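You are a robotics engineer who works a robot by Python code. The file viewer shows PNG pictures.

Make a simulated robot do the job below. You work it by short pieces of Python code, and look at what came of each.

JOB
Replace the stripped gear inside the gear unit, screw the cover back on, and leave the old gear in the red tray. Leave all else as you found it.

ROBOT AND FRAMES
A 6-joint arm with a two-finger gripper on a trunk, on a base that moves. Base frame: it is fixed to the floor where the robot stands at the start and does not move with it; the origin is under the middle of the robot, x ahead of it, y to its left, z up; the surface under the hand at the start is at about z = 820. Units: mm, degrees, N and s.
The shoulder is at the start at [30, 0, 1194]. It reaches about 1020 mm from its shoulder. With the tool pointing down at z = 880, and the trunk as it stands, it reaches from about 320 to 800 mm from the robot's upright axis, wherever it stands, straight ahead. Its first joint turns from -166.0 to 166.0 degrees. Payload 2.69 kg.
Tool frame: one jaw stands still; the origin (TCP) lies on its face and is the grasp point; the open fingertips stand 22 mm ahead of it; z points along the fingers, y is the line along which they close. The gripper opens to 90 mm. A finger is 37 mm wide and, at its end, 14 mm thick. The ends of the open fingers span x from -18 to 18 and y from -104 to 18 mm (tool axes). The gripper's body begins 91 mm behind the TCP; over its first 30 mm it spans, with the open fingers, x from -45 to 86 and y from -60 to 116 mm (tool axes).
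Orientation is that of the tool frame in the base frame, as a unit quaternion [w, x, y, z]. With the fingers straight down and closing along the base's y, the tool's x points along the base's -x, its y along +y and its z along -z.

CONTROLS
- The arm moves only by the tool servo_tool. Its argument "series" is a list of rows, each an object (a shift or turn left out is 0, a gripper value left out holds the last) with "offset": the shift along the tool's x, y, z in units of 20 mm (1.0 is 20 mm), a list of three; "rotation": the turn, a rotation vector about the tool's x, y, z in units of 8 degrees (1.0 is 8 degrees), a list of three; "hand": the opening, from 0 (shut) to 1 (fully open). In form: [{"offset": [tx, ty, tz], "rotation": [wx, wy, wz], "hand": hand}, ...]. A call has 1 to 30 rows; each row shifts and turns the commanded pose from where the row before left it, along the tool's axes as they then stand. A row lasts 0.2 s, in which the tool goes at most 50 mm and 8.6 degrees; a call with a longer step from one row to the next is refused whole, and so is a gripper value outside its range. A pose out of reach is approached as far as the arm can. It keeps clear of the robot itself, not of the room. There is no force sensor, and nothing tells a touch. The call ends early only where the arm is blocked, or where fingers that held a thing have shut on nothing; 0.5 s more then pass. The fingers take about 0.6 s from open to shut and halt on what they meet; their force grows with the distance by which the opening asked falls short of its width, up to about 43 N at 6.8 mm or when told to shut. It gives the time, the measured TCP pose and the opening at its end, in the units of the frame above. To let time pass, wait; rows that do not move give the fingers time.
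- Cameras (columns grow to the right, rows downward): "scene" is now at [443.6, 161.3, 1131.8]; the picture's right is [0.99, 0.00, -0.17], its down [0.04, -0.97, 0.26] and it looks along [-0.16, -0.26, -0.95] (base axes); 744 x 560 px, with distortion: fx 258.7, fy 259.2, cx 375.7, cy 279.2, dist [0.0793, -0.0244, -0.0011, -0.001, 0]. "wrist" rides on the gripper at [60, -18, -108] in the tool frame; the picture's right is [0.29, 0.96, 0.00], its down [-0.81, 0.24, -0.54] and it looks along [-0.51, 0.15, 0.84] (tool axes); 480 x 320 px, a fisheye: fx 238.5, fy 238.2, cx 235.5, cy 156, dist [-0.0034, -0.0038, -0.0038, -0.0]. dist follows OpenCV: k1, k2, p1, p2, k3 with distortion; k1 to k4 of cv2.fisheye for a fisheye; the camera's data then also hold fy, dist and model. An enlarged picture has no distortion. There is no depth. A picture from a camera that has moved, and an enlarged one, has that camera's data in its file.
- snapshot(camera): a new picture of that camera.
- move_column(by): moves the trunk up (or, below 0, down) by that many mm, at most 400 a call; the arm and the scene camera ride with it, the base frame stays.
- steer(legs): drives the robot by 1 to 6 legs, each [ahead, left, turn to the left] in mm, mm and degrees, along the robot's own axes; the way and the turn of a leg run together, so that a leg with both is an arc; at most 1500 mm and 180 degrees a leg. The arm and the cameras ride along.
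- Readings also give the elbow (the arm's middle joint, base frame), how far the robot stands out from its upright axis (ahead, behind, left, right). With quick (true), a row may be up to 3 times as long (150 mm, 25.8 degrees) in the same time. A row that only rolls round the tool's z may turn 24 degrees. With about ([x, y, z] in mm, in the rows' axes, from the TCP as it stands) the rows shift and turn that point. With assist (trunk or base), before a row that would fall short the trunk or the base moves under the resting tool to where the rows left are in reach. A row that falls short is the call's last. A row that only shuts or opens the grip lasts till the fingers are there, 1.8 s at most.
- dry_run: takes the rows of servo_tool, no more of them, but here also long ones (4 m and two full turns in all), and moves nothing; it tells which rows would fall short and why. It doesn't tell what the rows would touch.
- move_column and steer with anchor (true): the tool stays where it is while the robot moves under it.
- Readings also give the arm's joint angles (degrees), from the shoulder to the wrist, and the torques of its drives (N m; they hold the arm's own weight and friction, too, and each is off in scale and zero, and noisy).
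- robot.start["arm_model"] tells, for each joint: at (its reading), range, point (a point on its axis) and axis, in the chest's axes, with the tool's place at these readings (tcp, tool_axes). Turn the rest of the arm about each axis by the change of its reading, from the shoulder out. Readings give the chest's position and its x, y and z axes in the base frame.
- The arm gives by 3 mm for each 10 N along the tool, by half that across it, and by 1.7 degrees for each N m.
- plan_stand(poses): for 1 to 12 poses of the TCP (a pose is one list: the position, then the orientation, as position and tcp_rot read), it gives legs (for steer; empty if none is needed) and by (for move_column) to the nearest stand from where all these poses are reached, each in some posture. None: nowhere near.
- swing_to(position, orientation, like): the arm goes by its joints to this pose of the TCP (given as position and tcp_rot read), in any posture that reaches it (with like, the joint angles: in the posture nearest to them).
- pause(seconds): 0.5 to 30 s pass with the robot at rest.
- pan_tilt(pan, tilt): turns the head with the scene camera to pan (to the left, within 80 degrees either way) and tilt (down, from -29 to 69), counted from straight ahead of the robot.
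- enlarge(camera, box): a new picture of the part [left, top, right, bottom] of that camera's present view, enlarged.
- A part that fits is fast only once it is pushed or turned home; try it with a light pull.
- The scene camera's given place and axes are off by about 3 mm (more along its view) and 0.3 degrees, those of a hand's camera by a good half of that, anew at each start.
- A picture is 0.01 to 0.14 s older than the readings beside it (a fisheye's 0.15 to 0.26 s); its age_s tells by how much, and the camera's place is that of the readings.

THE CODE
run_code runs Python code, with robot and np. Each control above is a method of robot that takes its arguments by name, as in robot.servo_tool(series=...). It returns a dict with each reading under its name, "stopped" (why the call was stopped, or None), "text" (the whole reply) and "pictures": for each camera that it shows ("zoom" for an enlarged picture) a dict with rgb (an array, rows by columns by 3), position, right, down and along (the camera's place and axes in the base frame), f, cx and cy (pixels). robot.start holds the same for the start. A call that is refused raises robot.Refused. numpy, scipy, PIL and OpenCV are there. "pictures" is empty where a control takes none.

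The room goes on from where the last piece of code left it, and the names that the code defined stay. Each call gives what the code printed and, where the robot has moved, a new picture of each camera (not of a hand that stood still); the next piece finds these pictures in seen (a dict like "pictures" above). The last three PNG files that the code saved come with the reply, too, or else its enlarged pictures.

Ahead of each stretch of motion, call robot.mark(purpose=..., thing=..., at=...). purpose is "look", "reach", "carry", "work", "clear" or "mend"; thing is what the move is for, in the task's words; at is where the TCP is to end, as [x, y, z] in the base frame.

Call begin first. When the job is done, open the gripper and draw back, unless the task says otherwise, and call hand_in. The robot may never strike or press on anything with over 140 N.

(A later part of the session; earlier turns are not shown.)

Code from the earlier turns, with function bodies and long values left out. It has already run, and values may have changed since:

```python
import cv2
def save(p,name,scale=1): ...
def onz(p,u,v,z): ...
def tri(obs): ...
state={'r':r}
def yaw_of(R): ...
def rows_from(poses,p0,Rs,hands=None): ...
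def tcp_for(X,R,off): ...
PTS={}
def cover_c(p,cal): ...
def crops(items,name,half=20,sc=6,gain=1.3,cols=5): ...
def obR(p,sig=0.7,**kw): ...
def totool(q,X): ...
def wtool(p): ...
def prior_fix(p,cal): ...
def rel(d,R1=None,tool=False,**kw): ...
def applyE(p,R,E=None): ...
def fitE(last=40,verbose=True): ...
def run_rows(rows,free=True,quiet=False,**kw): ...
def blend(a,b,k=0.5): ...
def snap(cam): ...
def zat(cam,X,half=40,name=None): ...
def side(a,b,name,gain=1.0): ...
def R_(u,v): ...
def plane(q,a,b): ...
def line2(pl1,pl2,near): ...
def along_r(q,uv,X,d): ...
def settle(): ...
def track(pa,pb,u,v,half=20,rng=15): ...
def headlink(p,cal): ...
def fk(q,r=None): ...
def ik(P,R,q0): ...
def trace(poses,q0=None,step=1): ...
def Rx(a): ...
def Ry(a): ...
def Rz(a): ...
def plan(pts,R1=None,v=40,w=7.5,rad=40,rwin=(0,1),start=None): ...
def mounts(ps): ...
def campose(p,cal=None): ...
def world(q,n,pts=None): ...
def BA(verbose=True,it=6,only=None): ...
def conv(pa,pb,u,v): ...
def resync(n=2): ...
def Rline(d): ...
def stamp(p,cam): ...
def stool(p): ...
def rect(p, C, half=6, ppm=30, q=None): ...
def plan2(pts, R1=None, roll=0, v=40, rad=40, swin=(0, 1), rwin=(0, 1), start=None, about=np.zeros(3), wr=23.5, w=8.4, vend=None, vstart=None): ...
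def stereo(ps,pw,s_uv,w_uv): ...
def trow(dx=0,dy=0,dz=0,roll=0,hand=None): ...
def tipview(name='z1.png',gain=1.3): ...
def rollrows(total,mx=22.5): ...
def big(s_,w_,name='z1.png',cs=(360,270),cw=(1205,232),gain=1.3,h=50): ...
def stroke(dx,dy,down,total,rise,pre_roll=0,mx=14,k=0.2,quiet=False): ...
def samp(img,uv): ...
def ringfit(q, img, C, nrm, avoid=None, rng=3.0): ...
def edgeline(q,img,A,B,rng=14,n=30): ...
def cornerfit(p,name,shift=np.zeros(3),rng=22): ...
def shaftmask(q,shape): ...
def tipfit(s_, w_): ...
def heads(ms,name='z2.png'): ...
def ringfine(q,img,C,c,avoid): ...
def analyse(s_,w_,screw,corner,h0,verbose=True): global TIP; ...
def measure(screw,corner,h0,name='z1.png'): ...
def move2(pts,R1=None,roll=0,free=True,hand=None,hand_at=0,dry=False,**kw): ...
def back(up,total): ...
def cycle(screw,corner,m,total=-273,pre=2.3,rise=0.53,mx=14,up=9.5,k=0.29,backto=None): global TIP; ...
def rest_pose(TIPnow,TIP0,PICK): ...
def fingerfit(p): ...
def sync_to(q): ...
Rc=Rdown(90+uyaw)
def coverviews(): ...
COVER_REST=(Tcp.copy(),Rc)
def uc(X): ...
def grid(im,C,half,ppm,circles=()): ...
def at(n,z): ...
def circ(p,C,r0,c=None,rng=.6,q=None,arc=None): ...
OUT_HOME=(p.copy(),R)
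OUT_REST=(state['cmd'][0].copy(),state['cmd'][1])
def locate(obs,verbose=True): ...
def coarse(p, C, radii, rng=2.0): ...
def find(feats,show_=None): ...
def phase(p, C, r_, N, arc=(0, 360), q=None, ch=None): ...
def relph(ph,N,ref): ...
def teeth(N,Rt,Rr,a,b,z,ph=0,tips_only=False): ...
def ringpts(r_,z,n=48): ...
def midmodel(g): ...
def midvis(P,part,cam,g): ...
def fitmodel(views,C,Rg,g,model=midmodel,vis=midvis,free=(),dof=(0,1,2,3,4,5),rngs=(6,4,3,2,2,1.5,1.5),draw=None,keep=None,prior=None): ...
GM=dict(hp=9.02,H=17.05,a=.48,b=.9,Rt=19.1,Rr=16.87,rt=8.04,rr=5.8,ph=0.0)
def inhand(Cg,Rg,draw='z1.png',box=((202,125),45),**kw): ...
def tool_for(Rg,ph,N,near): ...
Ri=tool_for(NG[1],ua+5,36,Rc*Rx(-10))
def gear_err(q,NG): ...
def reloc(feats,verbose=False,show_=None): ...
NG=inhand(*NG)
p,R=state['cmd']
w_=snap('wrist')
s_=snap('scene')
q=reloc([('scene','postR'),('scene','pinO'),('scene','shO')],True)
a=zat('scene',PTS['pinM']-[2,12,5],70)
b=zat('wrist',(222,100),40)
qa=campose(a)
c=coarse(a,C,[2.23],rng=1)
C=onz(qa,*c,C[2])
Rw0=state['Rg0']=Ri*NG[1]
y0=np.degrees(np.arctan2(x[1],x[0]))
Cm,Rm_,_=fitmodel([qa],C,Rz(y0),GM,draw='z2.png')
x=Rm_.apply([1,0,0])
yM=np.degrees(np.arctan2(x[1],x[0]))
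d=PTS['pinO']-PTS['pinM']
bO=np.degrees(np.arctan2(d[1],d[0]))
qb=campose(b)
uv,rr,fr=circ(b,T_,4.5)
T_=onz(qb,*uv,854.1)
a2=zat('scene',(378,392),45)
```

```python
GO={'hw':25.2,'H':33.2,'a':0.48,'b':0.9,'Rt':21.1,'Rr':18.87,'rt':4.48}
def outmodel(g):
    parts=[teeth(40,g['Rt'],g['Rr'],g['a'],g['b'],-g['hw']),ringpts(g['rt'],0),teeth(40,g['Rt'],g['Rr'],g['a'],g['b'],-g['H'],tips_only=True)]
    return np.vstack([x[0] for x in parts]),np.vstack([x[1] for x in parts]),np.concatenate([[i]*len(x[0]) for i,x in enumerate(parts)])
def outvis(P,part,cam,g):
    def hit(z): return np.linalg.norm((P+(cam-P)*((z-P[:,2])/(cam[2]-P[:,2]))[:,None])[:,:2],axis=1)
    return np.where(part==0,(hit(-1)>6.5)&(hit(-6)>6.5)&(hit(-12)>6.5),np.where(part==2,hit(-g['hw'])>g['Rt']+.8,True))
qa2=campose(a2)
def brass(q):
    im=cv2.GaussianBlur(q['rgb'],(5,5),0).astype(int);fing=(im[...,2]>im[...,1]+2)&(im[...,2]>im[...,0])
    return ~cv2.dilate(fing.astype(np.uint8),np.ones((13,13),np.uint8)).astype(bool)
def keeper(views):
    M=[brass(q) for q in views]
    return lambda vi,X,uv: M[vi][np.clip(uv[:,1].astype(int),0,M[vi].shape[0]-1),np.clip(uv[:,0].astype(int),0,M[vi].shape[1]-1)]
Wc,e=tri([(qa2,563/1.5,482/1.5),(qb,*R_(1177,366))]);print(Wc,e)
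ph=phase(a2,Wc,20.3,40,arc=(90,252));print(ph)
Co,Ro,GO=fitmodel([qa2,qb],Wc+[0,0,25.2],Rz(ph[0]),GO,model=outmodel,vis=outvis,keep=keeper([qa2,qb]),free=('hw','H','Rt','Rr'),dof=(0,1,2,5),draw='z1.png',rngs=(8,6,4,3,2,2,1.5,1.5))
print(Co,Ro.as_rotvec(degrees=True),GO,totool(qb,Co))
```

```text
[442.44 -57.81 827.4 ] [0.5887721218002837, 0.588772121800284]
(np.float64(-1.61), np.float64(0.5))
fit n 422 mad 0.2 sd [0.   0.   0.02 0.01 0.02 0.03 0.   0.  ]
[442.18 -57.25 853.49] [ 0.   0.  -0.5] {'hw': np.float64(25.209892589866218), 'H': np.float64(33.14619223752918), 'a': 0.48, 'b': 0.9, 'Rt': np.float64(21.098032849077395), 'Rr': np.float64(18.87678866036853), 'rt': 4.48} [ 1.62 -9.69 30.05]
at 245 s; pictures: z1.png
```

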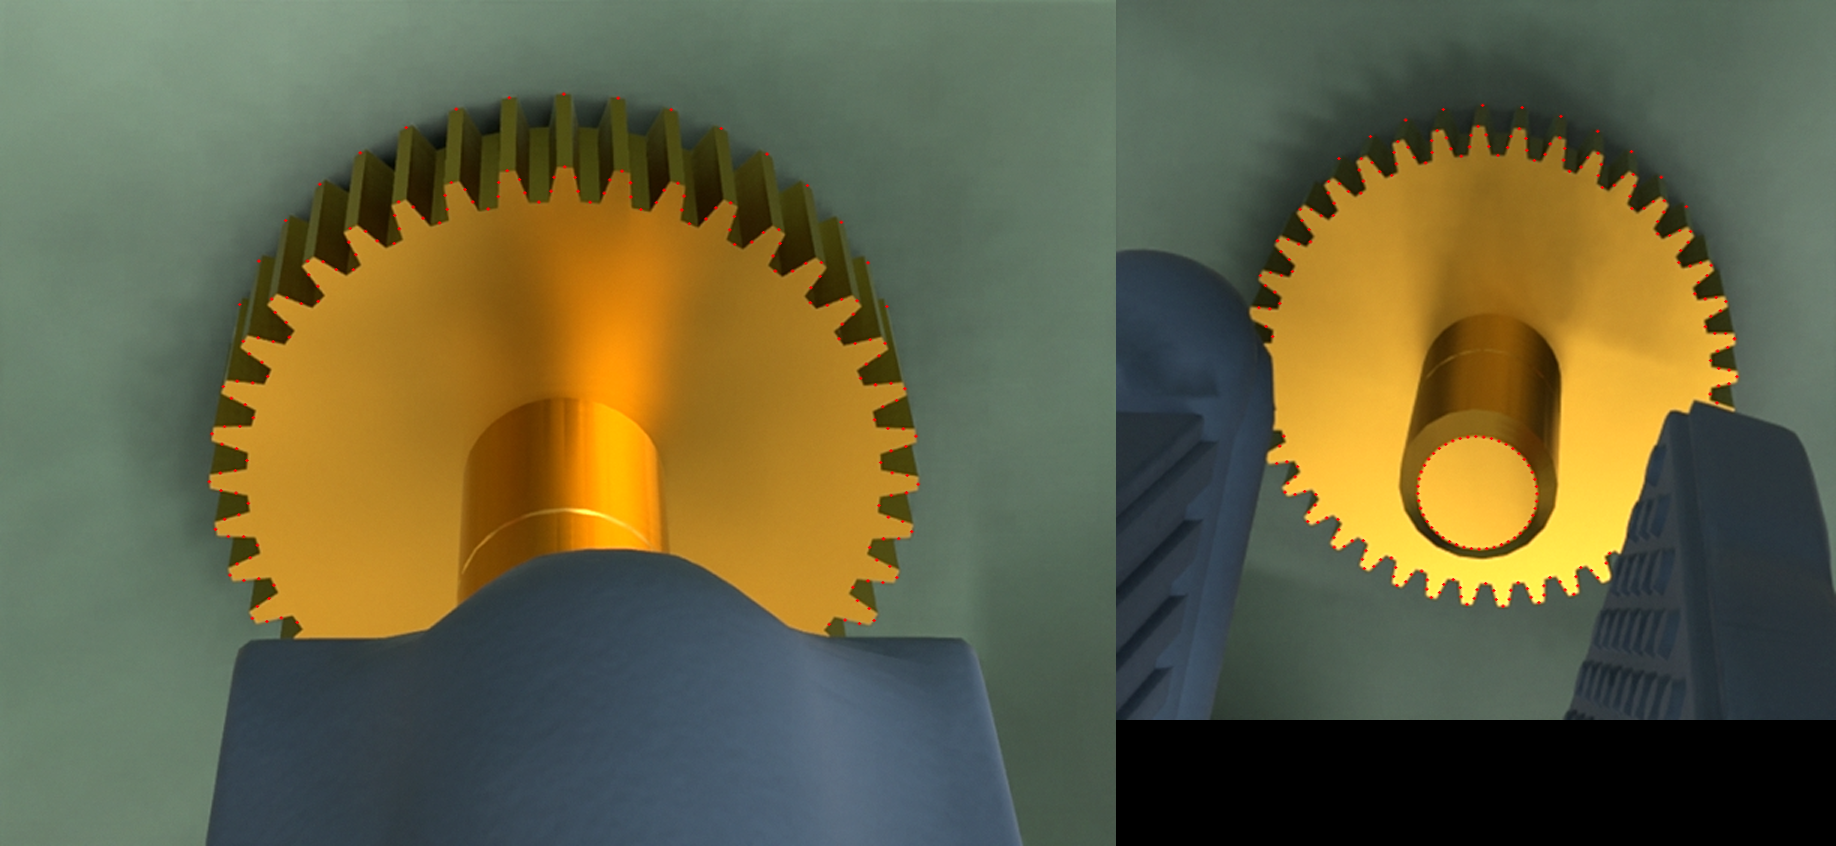

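```python
sync_to(q);p,R=state['cmd']
Tg=tcp_for(Co,Rc,[0,-5.9,-1]);print(Tg)
robot.mark(purpose='reach',thing='output gear',at=Tg.tolist())
move2([Tg+Rc.apply([0,2.2,-20]),Tg+Rc.apply([0,1.2,-3]),Tg],Rc,v=14,vend=4,rad=5)
r=run_rows([trow(hand=0)],free=False);settle()
b=zat('wrist',(222,112),62);a=zat('scene',(378,480),70);side(b,a,'z1.png',1.2)
```

```text
[436.36 -56.28 852.49]
t 246.8 pos [435.1, -57.9, 855.0] ypr [80.67  0.15  0.17] gap 23.9 stop None
  q [-27.1, 47.0, 0.0, 116.2, 0.8, 16.7, -54.5] tau [1.2, -25.44, -0.44, -3.23, -0.36, -0.14, 0.44]
  cmd [436.36 -56.28 852.49] [80.56  0.   -0.  ] meas-cmd [-1.26 -1.62  2.51] [0.17 0.15 0.11]
t 247.3 pos [436.1, -57.6, 854.6] ypr [80.67  0.07  0.09] gap 10.4 stop None
  q [-27.2, 47.0, 0.0, 116.1, 0.3, 16.8, -53.9] tau [0.45, -24.03, -0.48, -4.63, 0.05, -0.46, 0.17]
  cmd [436.36 -56.28 852.49] [80.56  0.   -0.  ] meas-cmd [-0.26 -1.32  2.11] [0.09 0.07 0.11]
at 248 s; pictures: scene, wrist, z1.png
```

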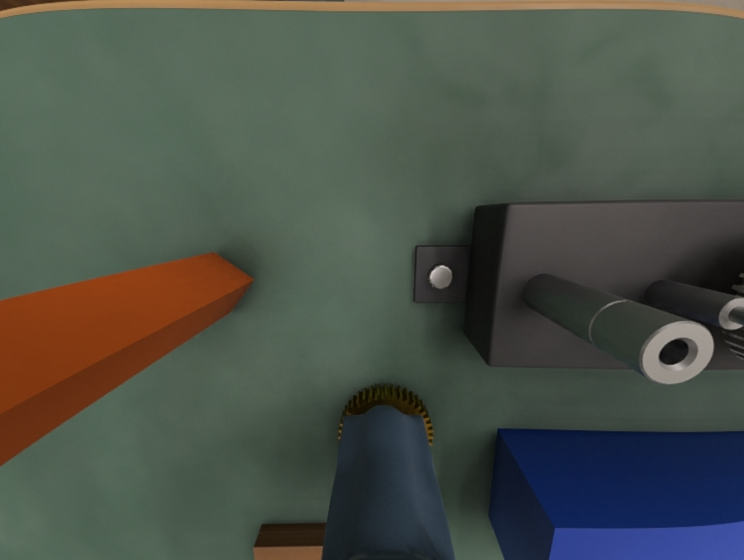

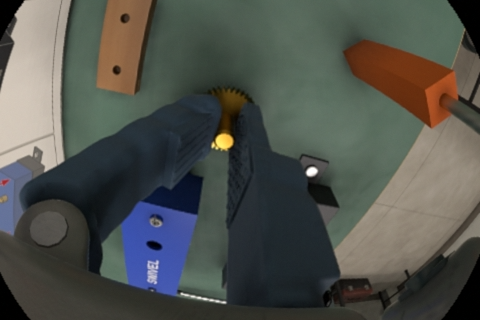

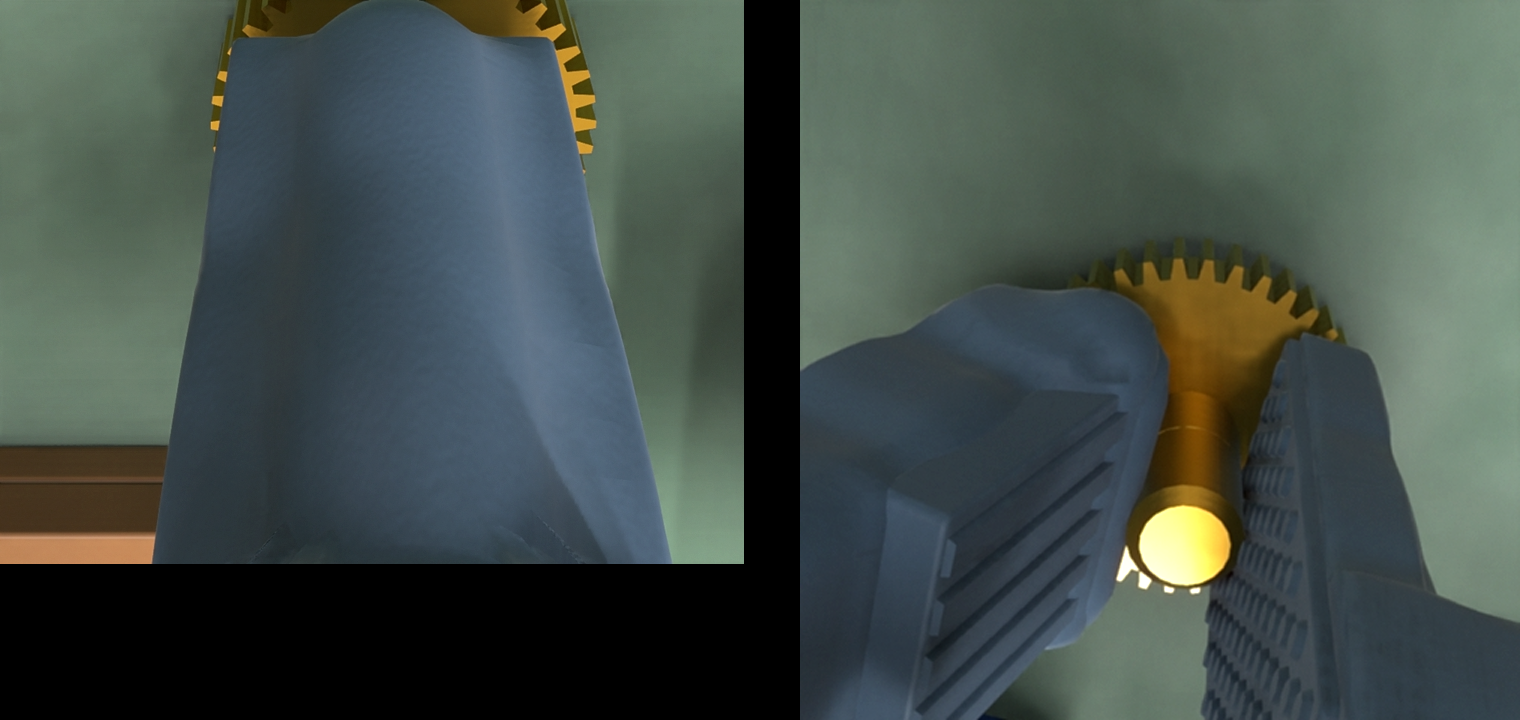

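```python
p,R=state['cmd']
Th=tcp_for(PTS['pinO']+[0,0,33.15+4],Rc,[0,-5.6,-1])
robot.mark(purpose='carry',thing='output gear',at=OUT_HOME[0].tolist())
move2([np.r_[p[:2],938],np.r_[Th[:2],940],Th],Rc,v=36,vstart=12,vend=8,rad=25)
settle()
q=reloc([('scene','postR'),('scene','postL'),('scene','blueC'),('scene','shO'),('wrist','postR'),('wrist','postL')],True)
b=zat('wrist',(224,118),42);a=zat('scene',(385,420),50)
qa,qb=campose(a),campose(b)
def out_inhand(OG,q,draw='z1.png'):
    b=zat('wrist',(224,118),42);a=zat('scene',(385,420),50);qa,qb=campose(a),campose(b)
    C,Rw,_=fitmodel([qa,qb],qb['P']+qb['R'].apply(OG[0]),qb['R']*OG[1],GO,model=outmodel,vis=outvis,keep=keeper([qa,qb]),draw=draw,rngs=(8,6,4,3,2,2,1.5,1.5))
    x=Rw.apply([1,0,0]);bot=C+Rw.apply([0,0,-33.15])
    print('in hand',totool(qb,C),(qb['R'].inv()*Rw).apply([0,0,1])*57.3,'| bottom-pin top',bot-PTS['pinO'],'tilt',Rw.apply([0,0,1])[:2]*57.3,'phase',relph(np.degrees(np.arctan2(x[1],x[0])),40,80.47))
    return (totool(qb,C),qb['R'].inv()*Rw),bot-PTS['pinO']
OG,e=out_inhand((np.array([0,-5.6,-.5]),Rc.inv()*Ro),q)
print(q['P']-state['cmd'][0])
```

```text
t 250.0 pos [377.7, 37.1, 919.2] ypr [80.59 -0.09  0.07] gap 10.4 stop None
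  q [-40.4, 38.8, 0.0, 117.4, 0.2, 23.6, -40.6] tau [1.68, -24.1, -0.42, -5.5, 0.04, -0.06, 0.15]
  cmd [378.37  36.32 917.46] [80.56  0.   -0.  ] meas-cmd [-0.67  0.78  1.74] [ 0.07 -0.09  0.04]
miss scene shO 3.86 0.32
miss scene shO 3.81 0.29
locate [-0.05 -1.03 -1.38 -0.02  0.02 -0.01] res [('postR', 's', 0.1), ('postL', 's', 0.2), ('blueC', 's', 0.6), ('postR', 'w', 0.2), ('postL', 'w', 0.3)]
fit n 154 mad 0.5 sd [0.01 0.02 0.02 0.05 0.05 0.04]
in hand [-0.86 -5.42 -0.73] [  0.48  -0.05 -57.3 ] | bottom-pin top [-0.6   0.74  4.1 ] tilt [-0.1  -0.54] phase 2.0419122694350875
[-0.62 -0.45  0.36]
at 251 s; pictures: scene, wrist, z1.png
```

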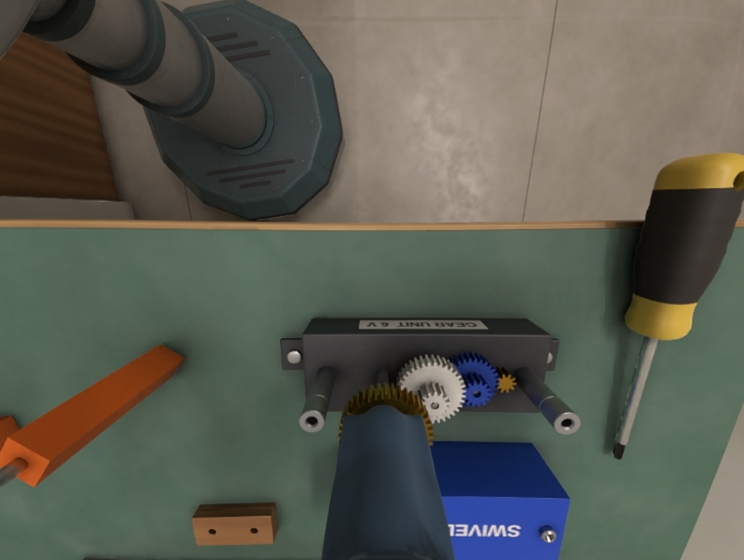

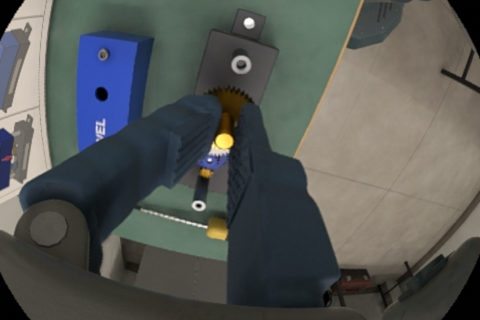

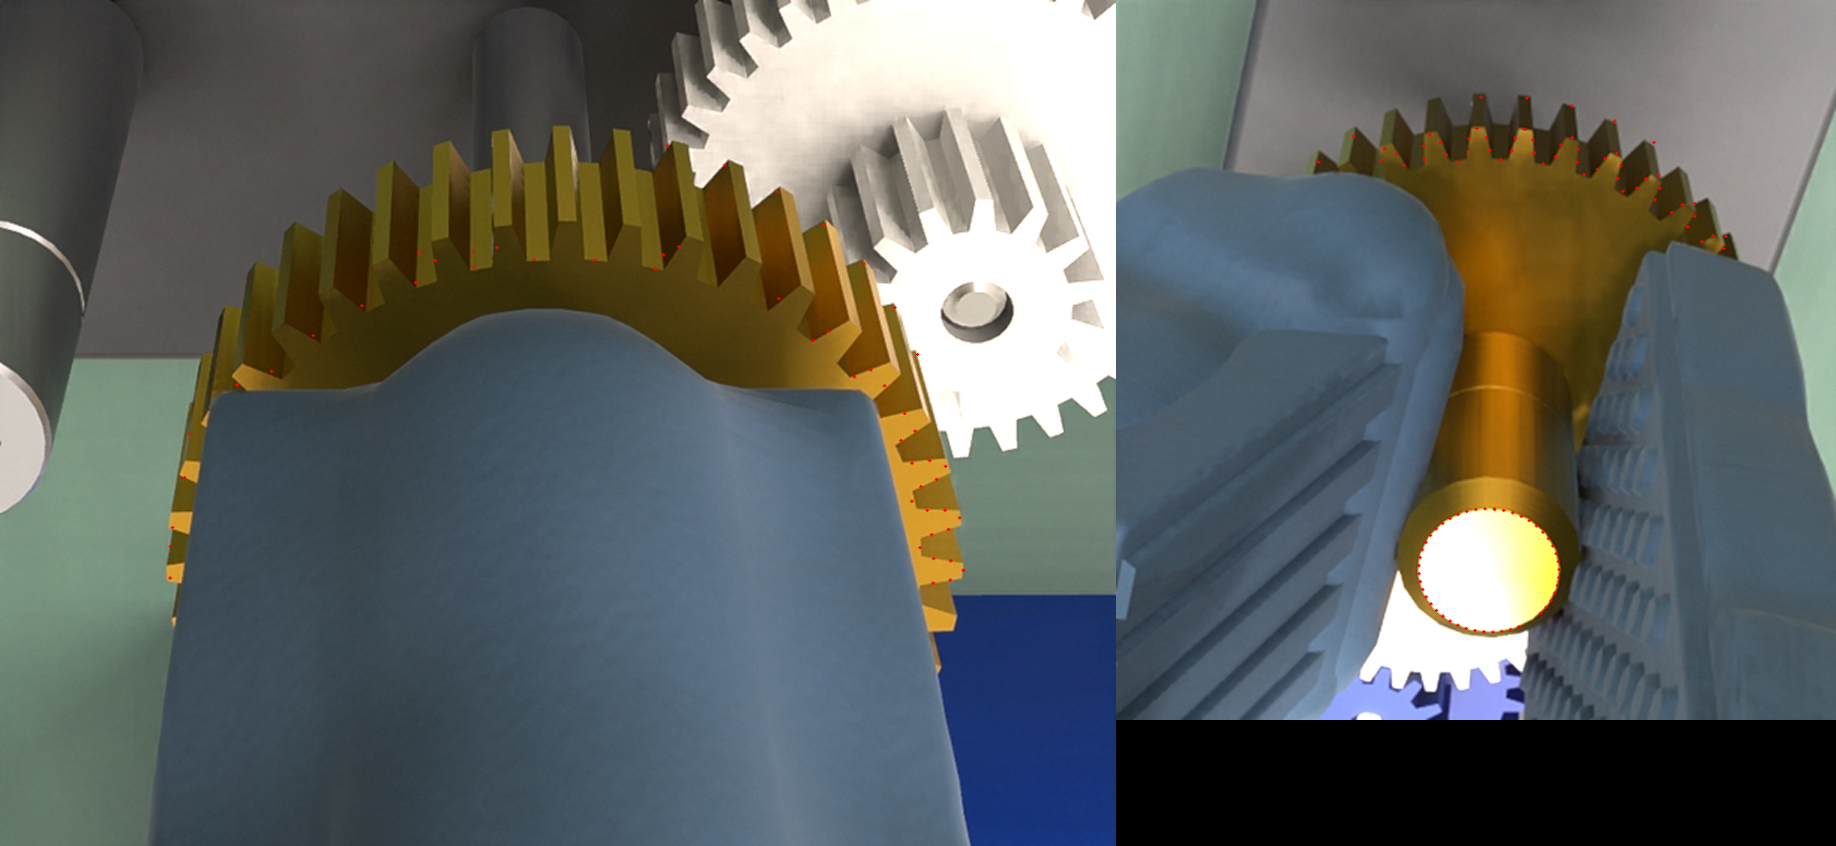

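```python
for dph in (-2,-1):
    OG1,e=out_inhand((OG[0],Rc.inv()*Rz(-.5+2+dph)),q)
OG1,e=out_inhand(OG1,q)
```

```text
fit n 222 mad 0.21 sd [0.01 0.01 0.01 0.02 0.02 0.01]
in hand [-1.43 -5.32  0.32] [ -0.08   1.54 -57.28] | bottom-pin top [0.24 0.85 3.06] tilt [-1.57  0.28] phase 0.15644646781868232
fit n 224 mad 0.2 sd [0.01 0.01 0.01 0.02 0.02 0.01]
in hand [-1.43 -5.32  0.32] [ -0.08   1.52 -57.28] | bottom-pin top [0.24 0.85 3.06] tilt [-1.56  0.27] phase 0.15933245747780234
fit n 224 mad 0.2 sd [0.01 0.01 0.01 0.02 0.02 0.01]
in hand [-1.43 -5.32  0.32] [ -0.08   1.53 -57.28] | bottom-pin top [0.24 0.85 3.06] tilt [-1.56  0.27] phase 0.1586481508398805
at 251 s; pictures: z1.png
```

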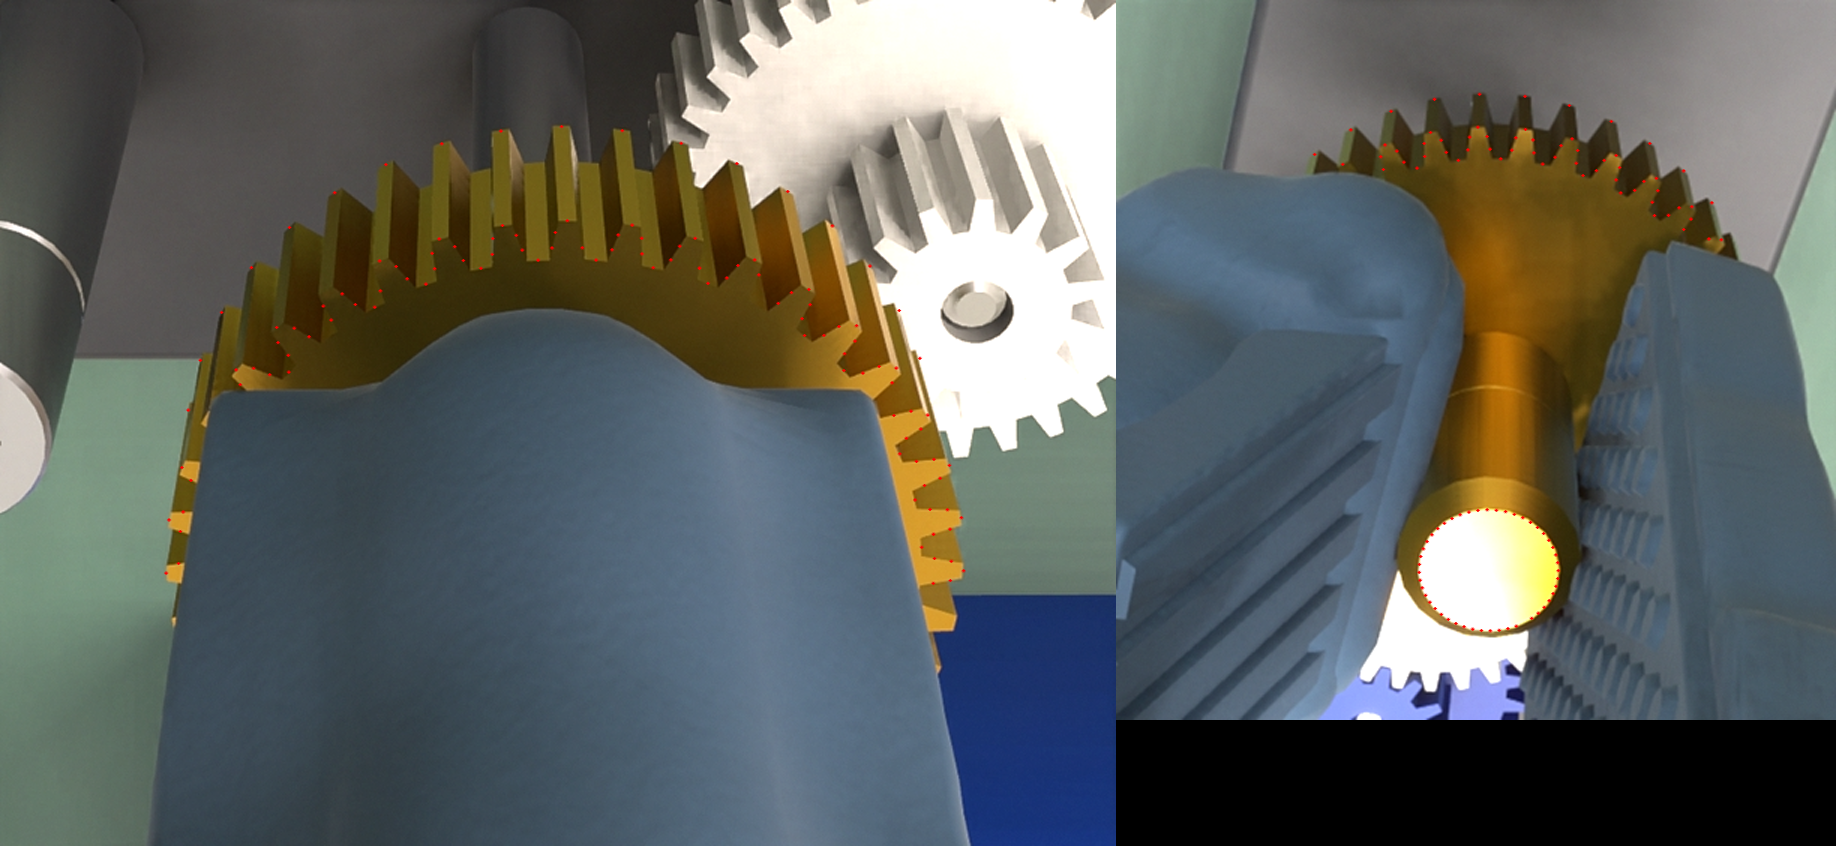

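```python
OG=OG1;sync_to(q)
Rt_=tool_for(OG[1],80.47,40,Rc);print(yaw_of(Rt_))
OB=OG[0]+OG[1].apply([0,0,-33.15])
def opose(dz,d=(0,0)): return (PTS['pinO']+[d[0],d[1],dz]-Rt_.apply(OB),Rt_)
robot.mark(purpose='carry',thing='output gear',at=opose(-17.2)[0].tolist())
p,R=state['cmd']
run_rows(rows_from([opose(z) for z in (2.2,1.2,0,-1.5,-3.5,-5)],p,R),free=False);settle()
FE2=[('scene','postR'),('scene','postL'),('scene','blueC'),('wrist','postR'),('wrist','postL')]
q=reloc(FE2,True);OG2,e=out_inhand(OG,q);print(q['P']-state['cmd'][0])
```

```text
[80.42  1.49  0.33]
t 252.0 pos [378.4, 34.7, 911.3] ypr [80.5   1.76  0.31] gap 10.4 stop None
  q [-39.6, 40.1, 0.0, 116.4, 3.1, 24.5, -44.1] tau [2.27, -23.79, -0.62, -5.78, -0.13, -0.33, 0.09]
  cmd [378.42  34.88 909.91] [80.42  1.49  0.33] meas-cmd [-0.02 -0.18  1.39] [-0.02  0.27  0.08]
locate [ 0.41 -0.05 -0.42 -0.   -0.    0.07] res [('postR', 's', 0.1), ('postL', 's', 0.1), ('blueC', 's', 0.3), ('postR', 'w', 0.3), ('postL', 'w', 0.4)]
fit n 228 mad 0.2 sd [0.01 0.01 0.01 0.02 0.02 0.01]
in hand [-1.43 -5.32  0.33] [ -0.07   1.53 -57.28] | bottom-pin top [ 0.24 -0.22 -4.07] tilt [0.27 0.02] phase 0.14212261621524647
[ 0.4  -0.23  0.97]
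at 253 s; pictures: scene, wrist, z1.png
```

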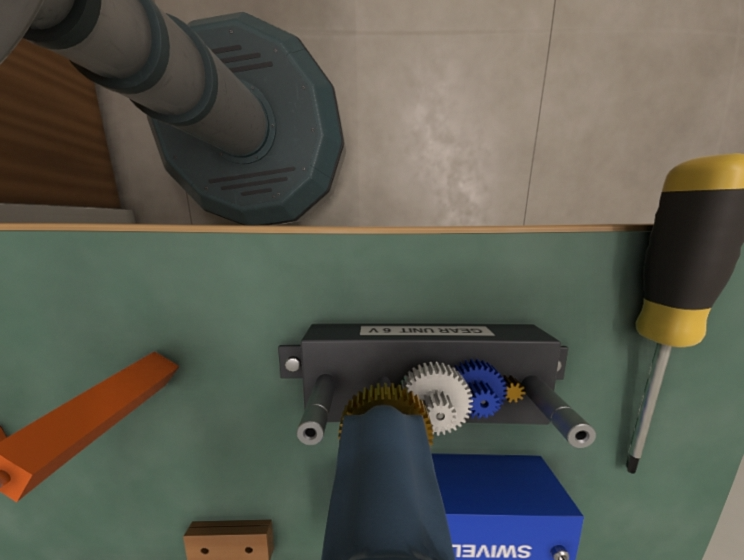

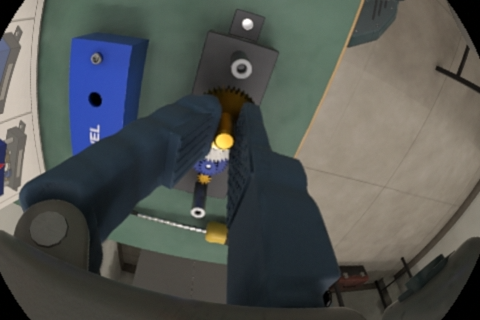

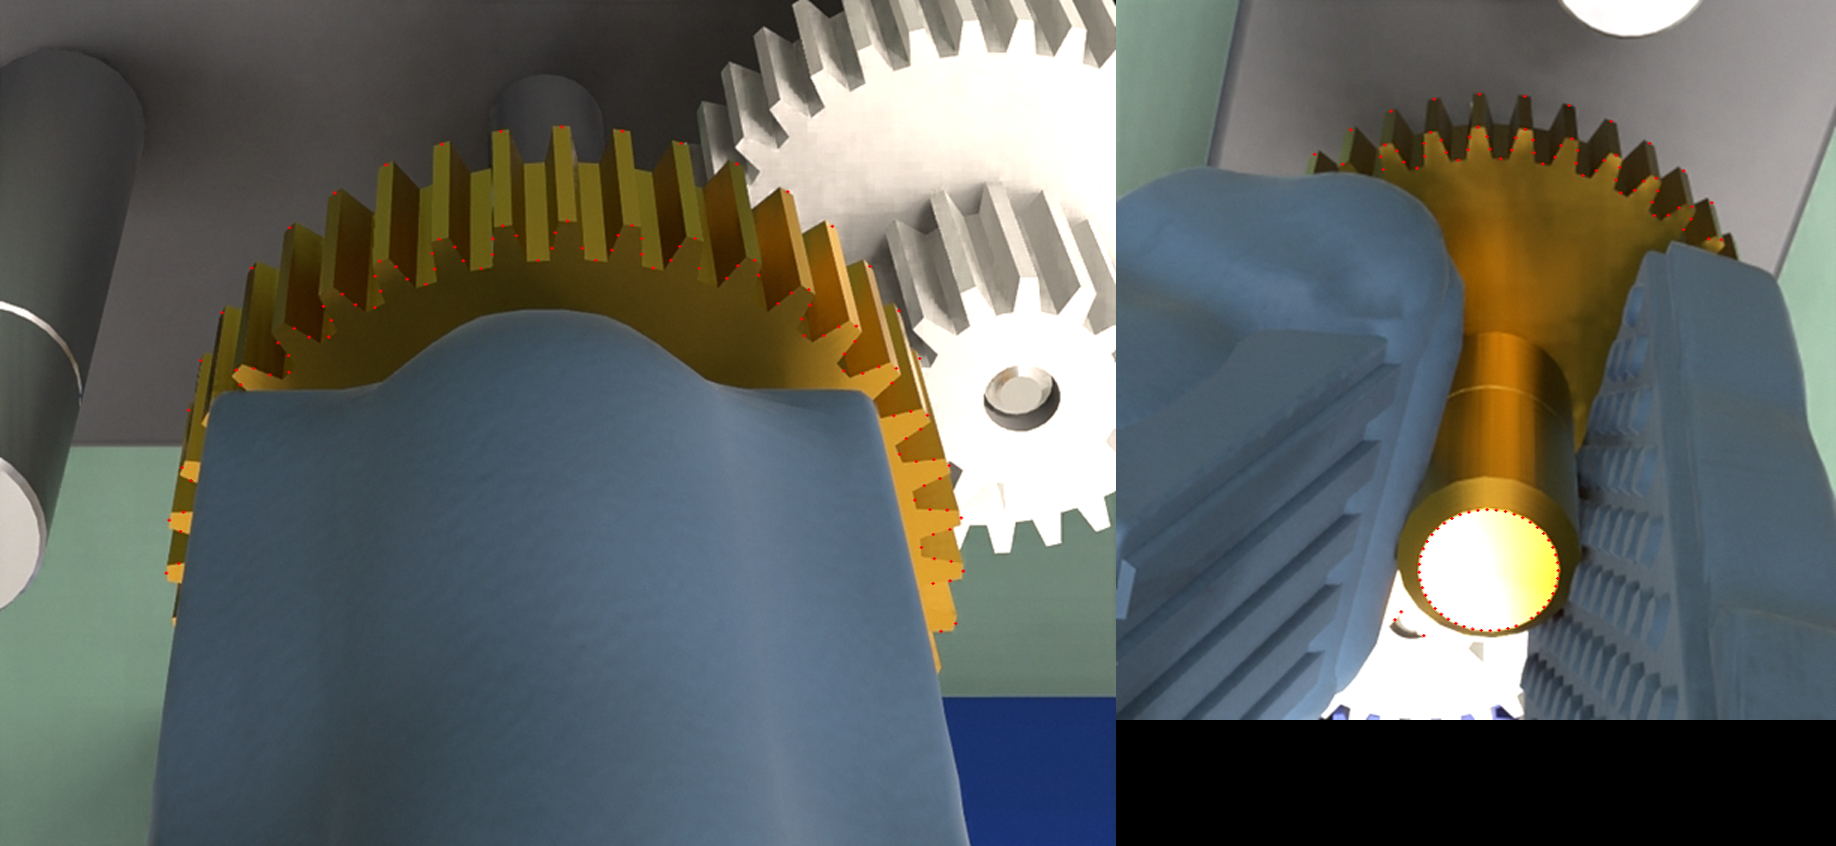

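```python
p,R=state['cmd']
robot.mark(purpose='carry',thing='output gear',at=opose(-17.2)[0].tolist())
run_rows(rows_from([opose(z,(-.15,.1)) for z in (-7,-9.5,-12,-14.5,-17,-18.6)],p,R),free=False);settle()
q=reloc(FE2,True);OG2,e=out_inhand(OG,q);print(q['P']-state['cmd'][0])
```

```text
t 253.9 pos [378.2, 34.9, 898.5] ypr [80.5   1.59  0.46] gap 10.4 stop None
  q [-39.7, 41.6, 0.0, 116.3, 3.2, 22.9, -44.1] tau [2.56, -22.08, -0.02, -3.26, -0.31, 0.18, 0.2]
  cmd [378.27  34.98 896.31] [80.42  1.49  0.33] meas-cmd [-0.07 -0.08  2.19] [0.13 0.1  0.08]
locate [ 0.1  -0.47 -0.52  0.07  0.01  0.08] res [('postR', 's', 0.1), ('postL', 's', 0.2), ('blueC', 's', 0.6), ('postR', 'w', 0.4), ('postL', 'w', 0.5)]
fit n 227 mad 0.21 sd [0.01 0.01 0.01 0.02 0.02 0.01]
in hand [-1.43 -5.31  0.33] [  0.     1.63 -57.28] | bottom-pin top [ -0.04  -0.37 -16.94] tilt [-0.15 -0.09] phase 0.1113372441254512
[ 0.03 -0.54  1.67]
at 254 s; pictures: scene, wrist, z1.png
```

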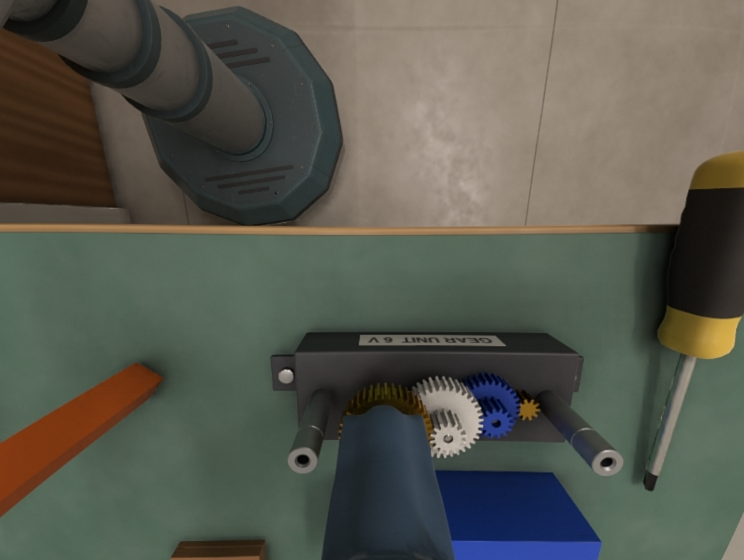

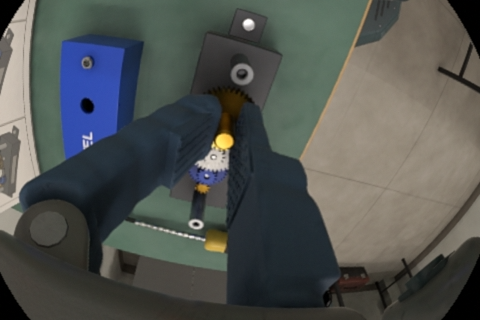

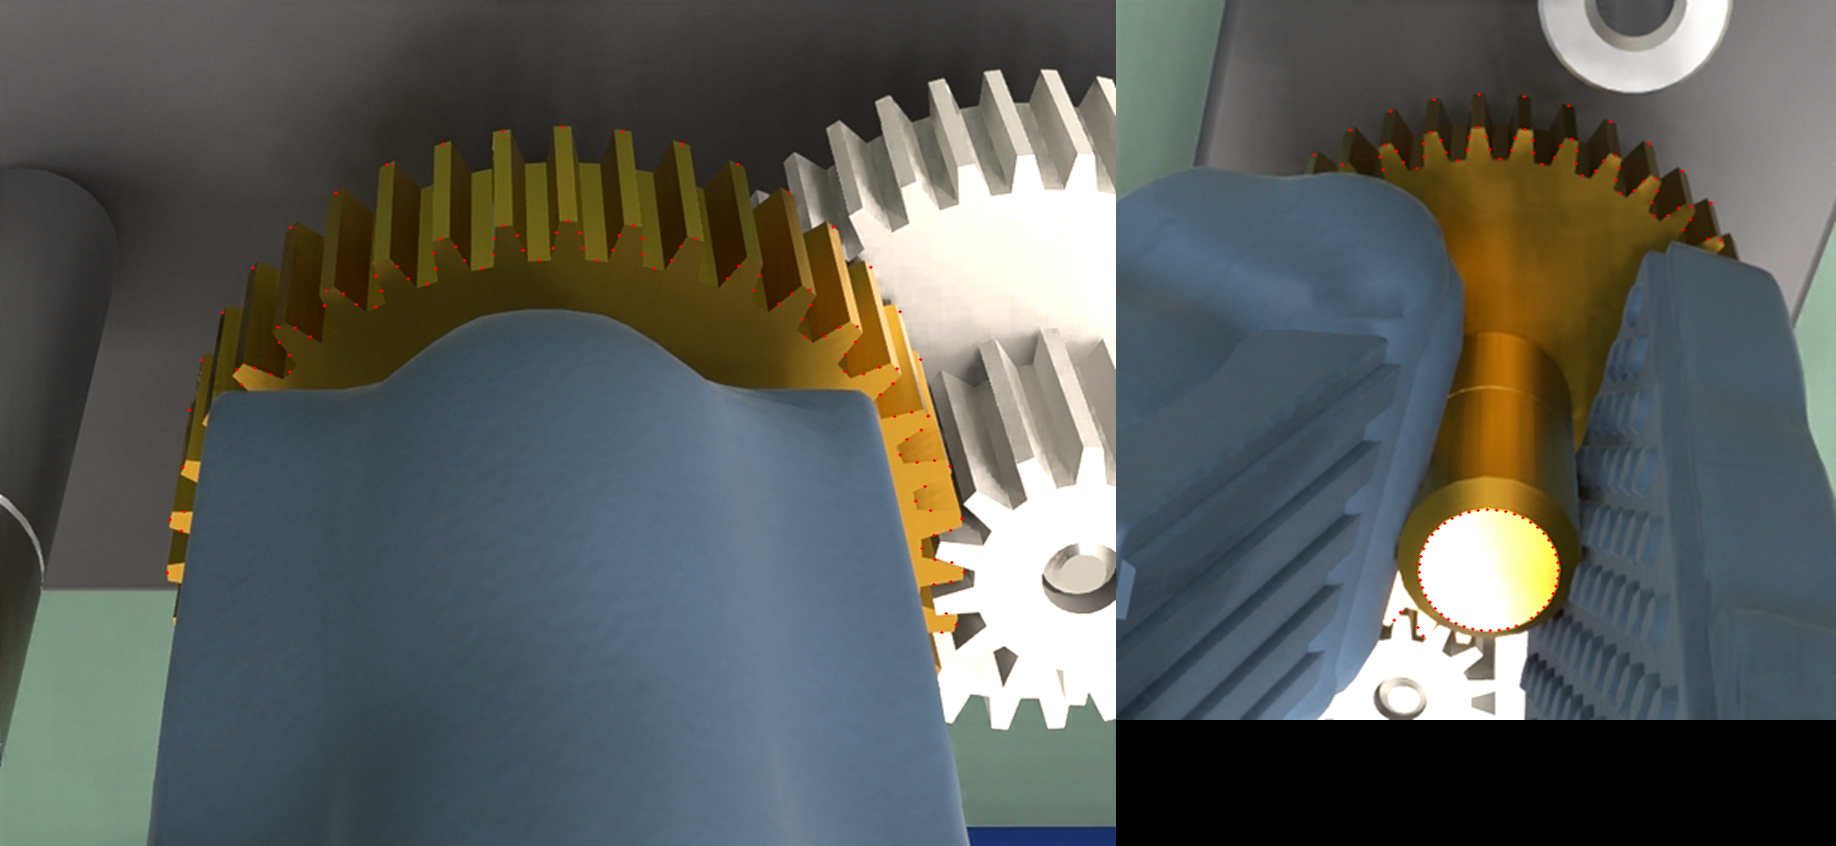

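```python
p,R=state['cmd']
robot.mark(purpose='clear',thing='output gear',at=(p+[0,0,40]).tolist())
run_rows([trow(hand=22),trow(dy=2,dz=-1.5)],quiet=True)
p,R=state['cmd']
robot.mark(purpose='reach',thing='cover',at=COVER_REST[0].tolist())
move2([p+[0,0,42],COVER_REST[0]+[0,0,75],COVER_REST[0]+[0,0,32]],Rc,hand=62,hand_at=.25,vstart=12,vend=15,rad=20)
settle()
w_=snap('wrist');s_=snap('scene')
a=zat('scene',PTS['pinM']+[-2,-5,0],110);save(a,'z1.png',1.5)
print([k for k in PTS])
```

```text
t 257.6 pos [463.0, 65.4, 896.5] ypr [80.43  0.26 -0.22] gap 61.4 stop None
  q [-37.1, 48.1, 0.0, 100.3, -0.2, 31.6, -43.4] tau [1.45, -28.71, -0.13, -6.6, -0.03, -0.16, 0.08]
  cmd [464.26  66.4  895.09] [80.56  0.   -0.  ] meas-cmd [-1.26 -1.    1.41] [-0.22  0.26 -0.12]
['cLF', 'cLN', 'cRF', 'cRN', 'sL', 'sR', 'shaft', 'b1', 'b2', 'h1', 'h2', 'sh0', 'sh1', 'sh2', 'sh3', 'sh4', 'sh5', 'I1', 'I2', 'dhole', 'dtip', 'spare', 'tcorner', 'T_f1', 'T_f2', 'cLNb', 'cRNb', 'lb1', 'lb2', 'lb3', 'lb4', 'blueC', 'pinB', 'pinM', 'postL', 'postR', 'pinO', 'shO']
at 258 s; pictures: scene, wrist, z1.png
```

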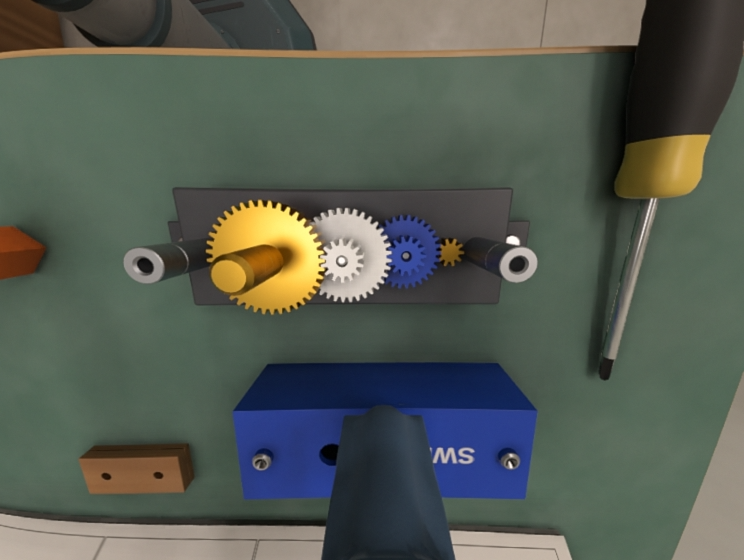

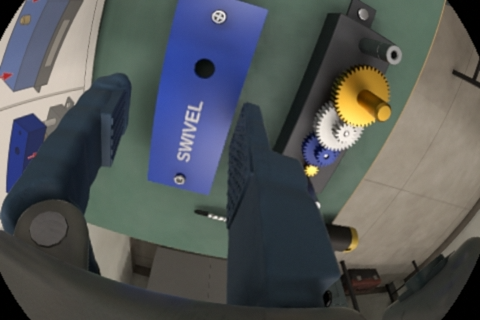

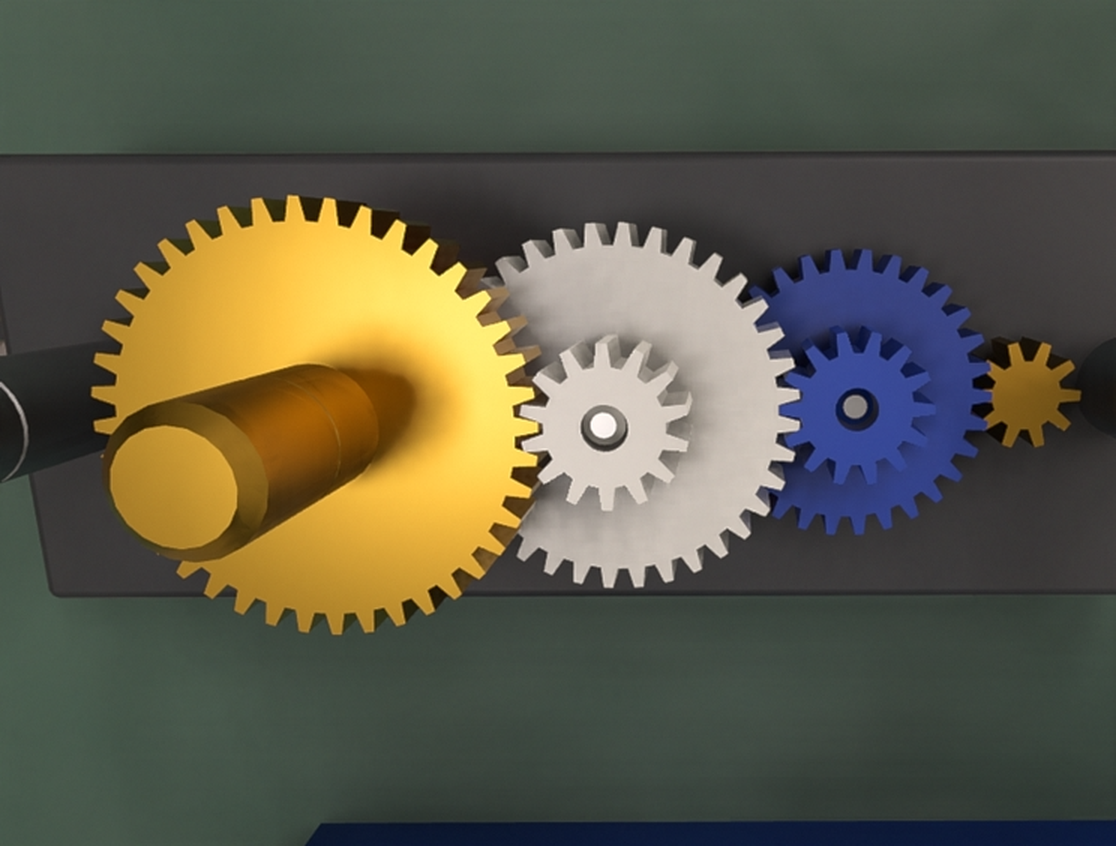

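```python
q=reloc([('scene','postR'),('scene','postL'),('scene','blueC'),('wrist','postR')],True)
a=zat('scene',PTS['pinO']+[0,0,-3],65);b=zat('wrist',PTS['pinO']+[0,0,-3],42);qa,qb=campose(a),campose(b)
Csh,Rsh,_=fitmodel([qa,qb],PTS['pinO']+[0,0,16.1],Rz(80.5),GO,model=outmodel,vis=outvis,rngs=(8,6,4,3,2,2,1.5,1.5))
print('shaft',Csh,Csh-PTS['pinO'],Rsh.apply([0,0,1])*57.3)
GC={'L':72.15,'W':26.0,'H':40.0,'hx':-26.0,'hy':0.0,'hr':6.5}
def seg(A,B,n):
    A,B=np.array(A,float),np.array(B,float);f=np.linspace(.04,.96,n);return A+np.outer(f,B-A),np.tile((B-A)/np.linalg.norm(B-A),(n,1))
def covmodel(g):
    L,W,H=g['L'],g['W'],g['H'];rp=ringpts(g['hr'],0)
    parts=[seg((-L,W,0),(L,W,0),60),seg((-L,-W,0),(L,-W,0),60),seg((L,-W,0),(L,W,0),30),seg((-L,-W,0),(-L,W,0),30),(rp[0]+[g['hx'],g['hy'],0],rp[1]),seg((-L,W,-H),(L,W,-H),60),seg((L,W,0),(L,W,-H),20),seg((-L,W,0),(-L,W,-H),20)]
    return np.vstack([x[0] for x in parts]),np.vstack([x[1] for x in parts]),np.concatenate([[i]*len(x[0]) for i,x in enumerate(parts)])
def covvis(P,part,cam,g): return np.where(part>=5,cam[1]>g['W']+5,True)
def bluenear(q):
    im=cv2.GaussianBlur(q['rgb'],(3,3),0).astype(float);bl=(im[...,2]>1.55*im[...,1])&(im[...,2]>1.55*im[...,0])
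    return cv2.dilate(bl.astype(np.uint8),np.ones((9,9),np.uint8)).astype(bool)
def keeperb(views):
    M=[bluenear(q) for q in views]
    return lambda vi,X,uv: M[vi][np.clip(uv[:,1].astype(int),0,M[vi].shape[0]-1),np.clip(uv[:,0].astype(int),0,M[vi].shape[1]-1)]
qs=campose(snap('scene'));cs=[onz(qs,*uv,860.7) for uv in((234,409),(537,410),(526,498),(244,498))];print(cs)
C=np.mean(cs,0);d=cs[1]-cs[0]
views=[campose(zat('scene',(290,432),75)),campose(zat('scene',(480,432),75)),campose(zat('wrist',(205,50),50)),campose(zat('wrist',(190,150),50))]
Cc,Rcv,GC=fitmodel(views,C,Rz(np.degrees(np.arctan2(d[1],d[0]))),GC,model=covmodel,vis=covvis,keep=keeperb(views),free=('L','W','H','hx','hy','hr'),draw='z1.png',rngs=(10,8,6,4,3,2,2,1.5))
print(Cc,Rcv.as_euler('ZYX',degrees=True),GC,totool(q,Cc))
```

```text
locate [ 0.71 -0.39 -0.48  0.06 -0.03 -0.05] res [('postR', 's', 0.4), ('postL', 's', 0.1), ('blueC', 's', 0.1), ('postR', 'w', 0.6)]
fit n 536 mad 0.31 sd [0.01 0.01 0.01 0.01 0.01 0.01]
shaft [383.88  35.04 897.46] [-0.01 -0.36 16.16] [ 0.05  0.1  57.3 ]
[array([450.92,  -3.11, 860.7 ]), array([475.13, 136.47, 860.7 ]), array([525.74, 128.66, 860.7 ]), array([501.83, -12.24, 860.7 ])]
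fit n 457 mad 0.2 sd [0.01 0.01 0.01 0.01 0.01 0.01 0.01 0.   0.02 0.01 0.01 0.01]
[490.33  61.83 859.46] [80.54 -0.01  0.04] {'L': np.float64(72.2112016397312), 'W': np.float64(26.042655761264612), 'H': np.float64(39.66438513494025), 'hx': np.float64(-25.9945127232903), 'hy': np.float64(-0.014927738984723195), 'hr': np.float64(6.54084243678092)} [ -1.25 -26.93  36.73]
at 258 s; pictures: none, as the robot has not moved
```

```python
sync_to(q);p,R=state['cmd']
Tg=tcp_for(Cc,Rc,[0,-26.0,0.3]);print(Tg)
robot.mark(purpose='reach',thing='cover',at=Tg.tolist())
move2([Tg+Rc.apply([0,2.2,-26]),Tg+Rc.apply([0,1.2,-3]),Tg],Rc,v=14,vend=4,rad=5)
r=run_rows([trow(hand=0)],free=False);settle()
CG=(np.array([0,-25.7,1.]),Rc.inv()*Rcv)
def cov_inhand(CG,draw=None):
    views=[campose(zat('scene',(240,485),74)),campose(zat('scene',(530,485),74)),campose(zat('wrist',(200,60),60)),campose(zat('wrist',(180,175),55))];qb=views[0]
    C,Rw,_=fitmodel(views,qb['P']+qb['R'].apply(CG[0]),qb['R']*CG[1],GC,model=covmodel,vis=covvis,keep=keeperb(views),draw=draw,rngs=(14,10,8,6,4,3,2,2,1.5))
    print('in hand',totool(qb,C),'| centre',C,'ypr',Rw.as_euler('ZYX',degrees=True))
    return (totool(qb,C),qb['R'].inv()*Rw),C,Rw
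CG,C,Rw=cov_inhand(CG)
```

```text
[464.68  66.09 859.76]
t 259.3 pos [465.7, 67.7, 860.4] ypr [80.43  0.09 -0.07] gap 61.4 stop None
  q [-37.3, 52.5, 0.0, 98.7, -0.2, 28.7, -43.2] tau [2.58, -28.73, -0.09, -5.49, -0.09, -0.22, 0.19]
  cmd [464.68  66.09 859.76] [80.56  0.   -0.  ] meas-cmd [1.02 1.61 0.64] [-0.07  0.09 -0.12]
t 260.4 pos [465.8, 67.6, 860.9] ypr [80.34  0.05  0.41] gap 50.8 stop None
  q [-37.1, 52.3, 0.0, 99.0, 0.6, 28.3, -44.1] tau [1.0, -27.15, -0.55, -5.29, -0.13, -0.16, 0.19]
  cmd [464.68  66.09 859.76] [80.56  0.   -0.  ] meas-cmd [1.12 1.51 1.14] [ 0.41  0.05 -0.21]
fit n 316 mad 0.23 sd [0.   0.01 0.   0.01 0.01 0.01]
in hand [  1.39 -25.7    0.13] | centre [490.9   61.93 860.7 ] ypr [80.35  0.03  0.02]
at 261 s; pictures: scene, wrist, 751_zoom.png, 752_zoom.png, 753_zoom.png
```

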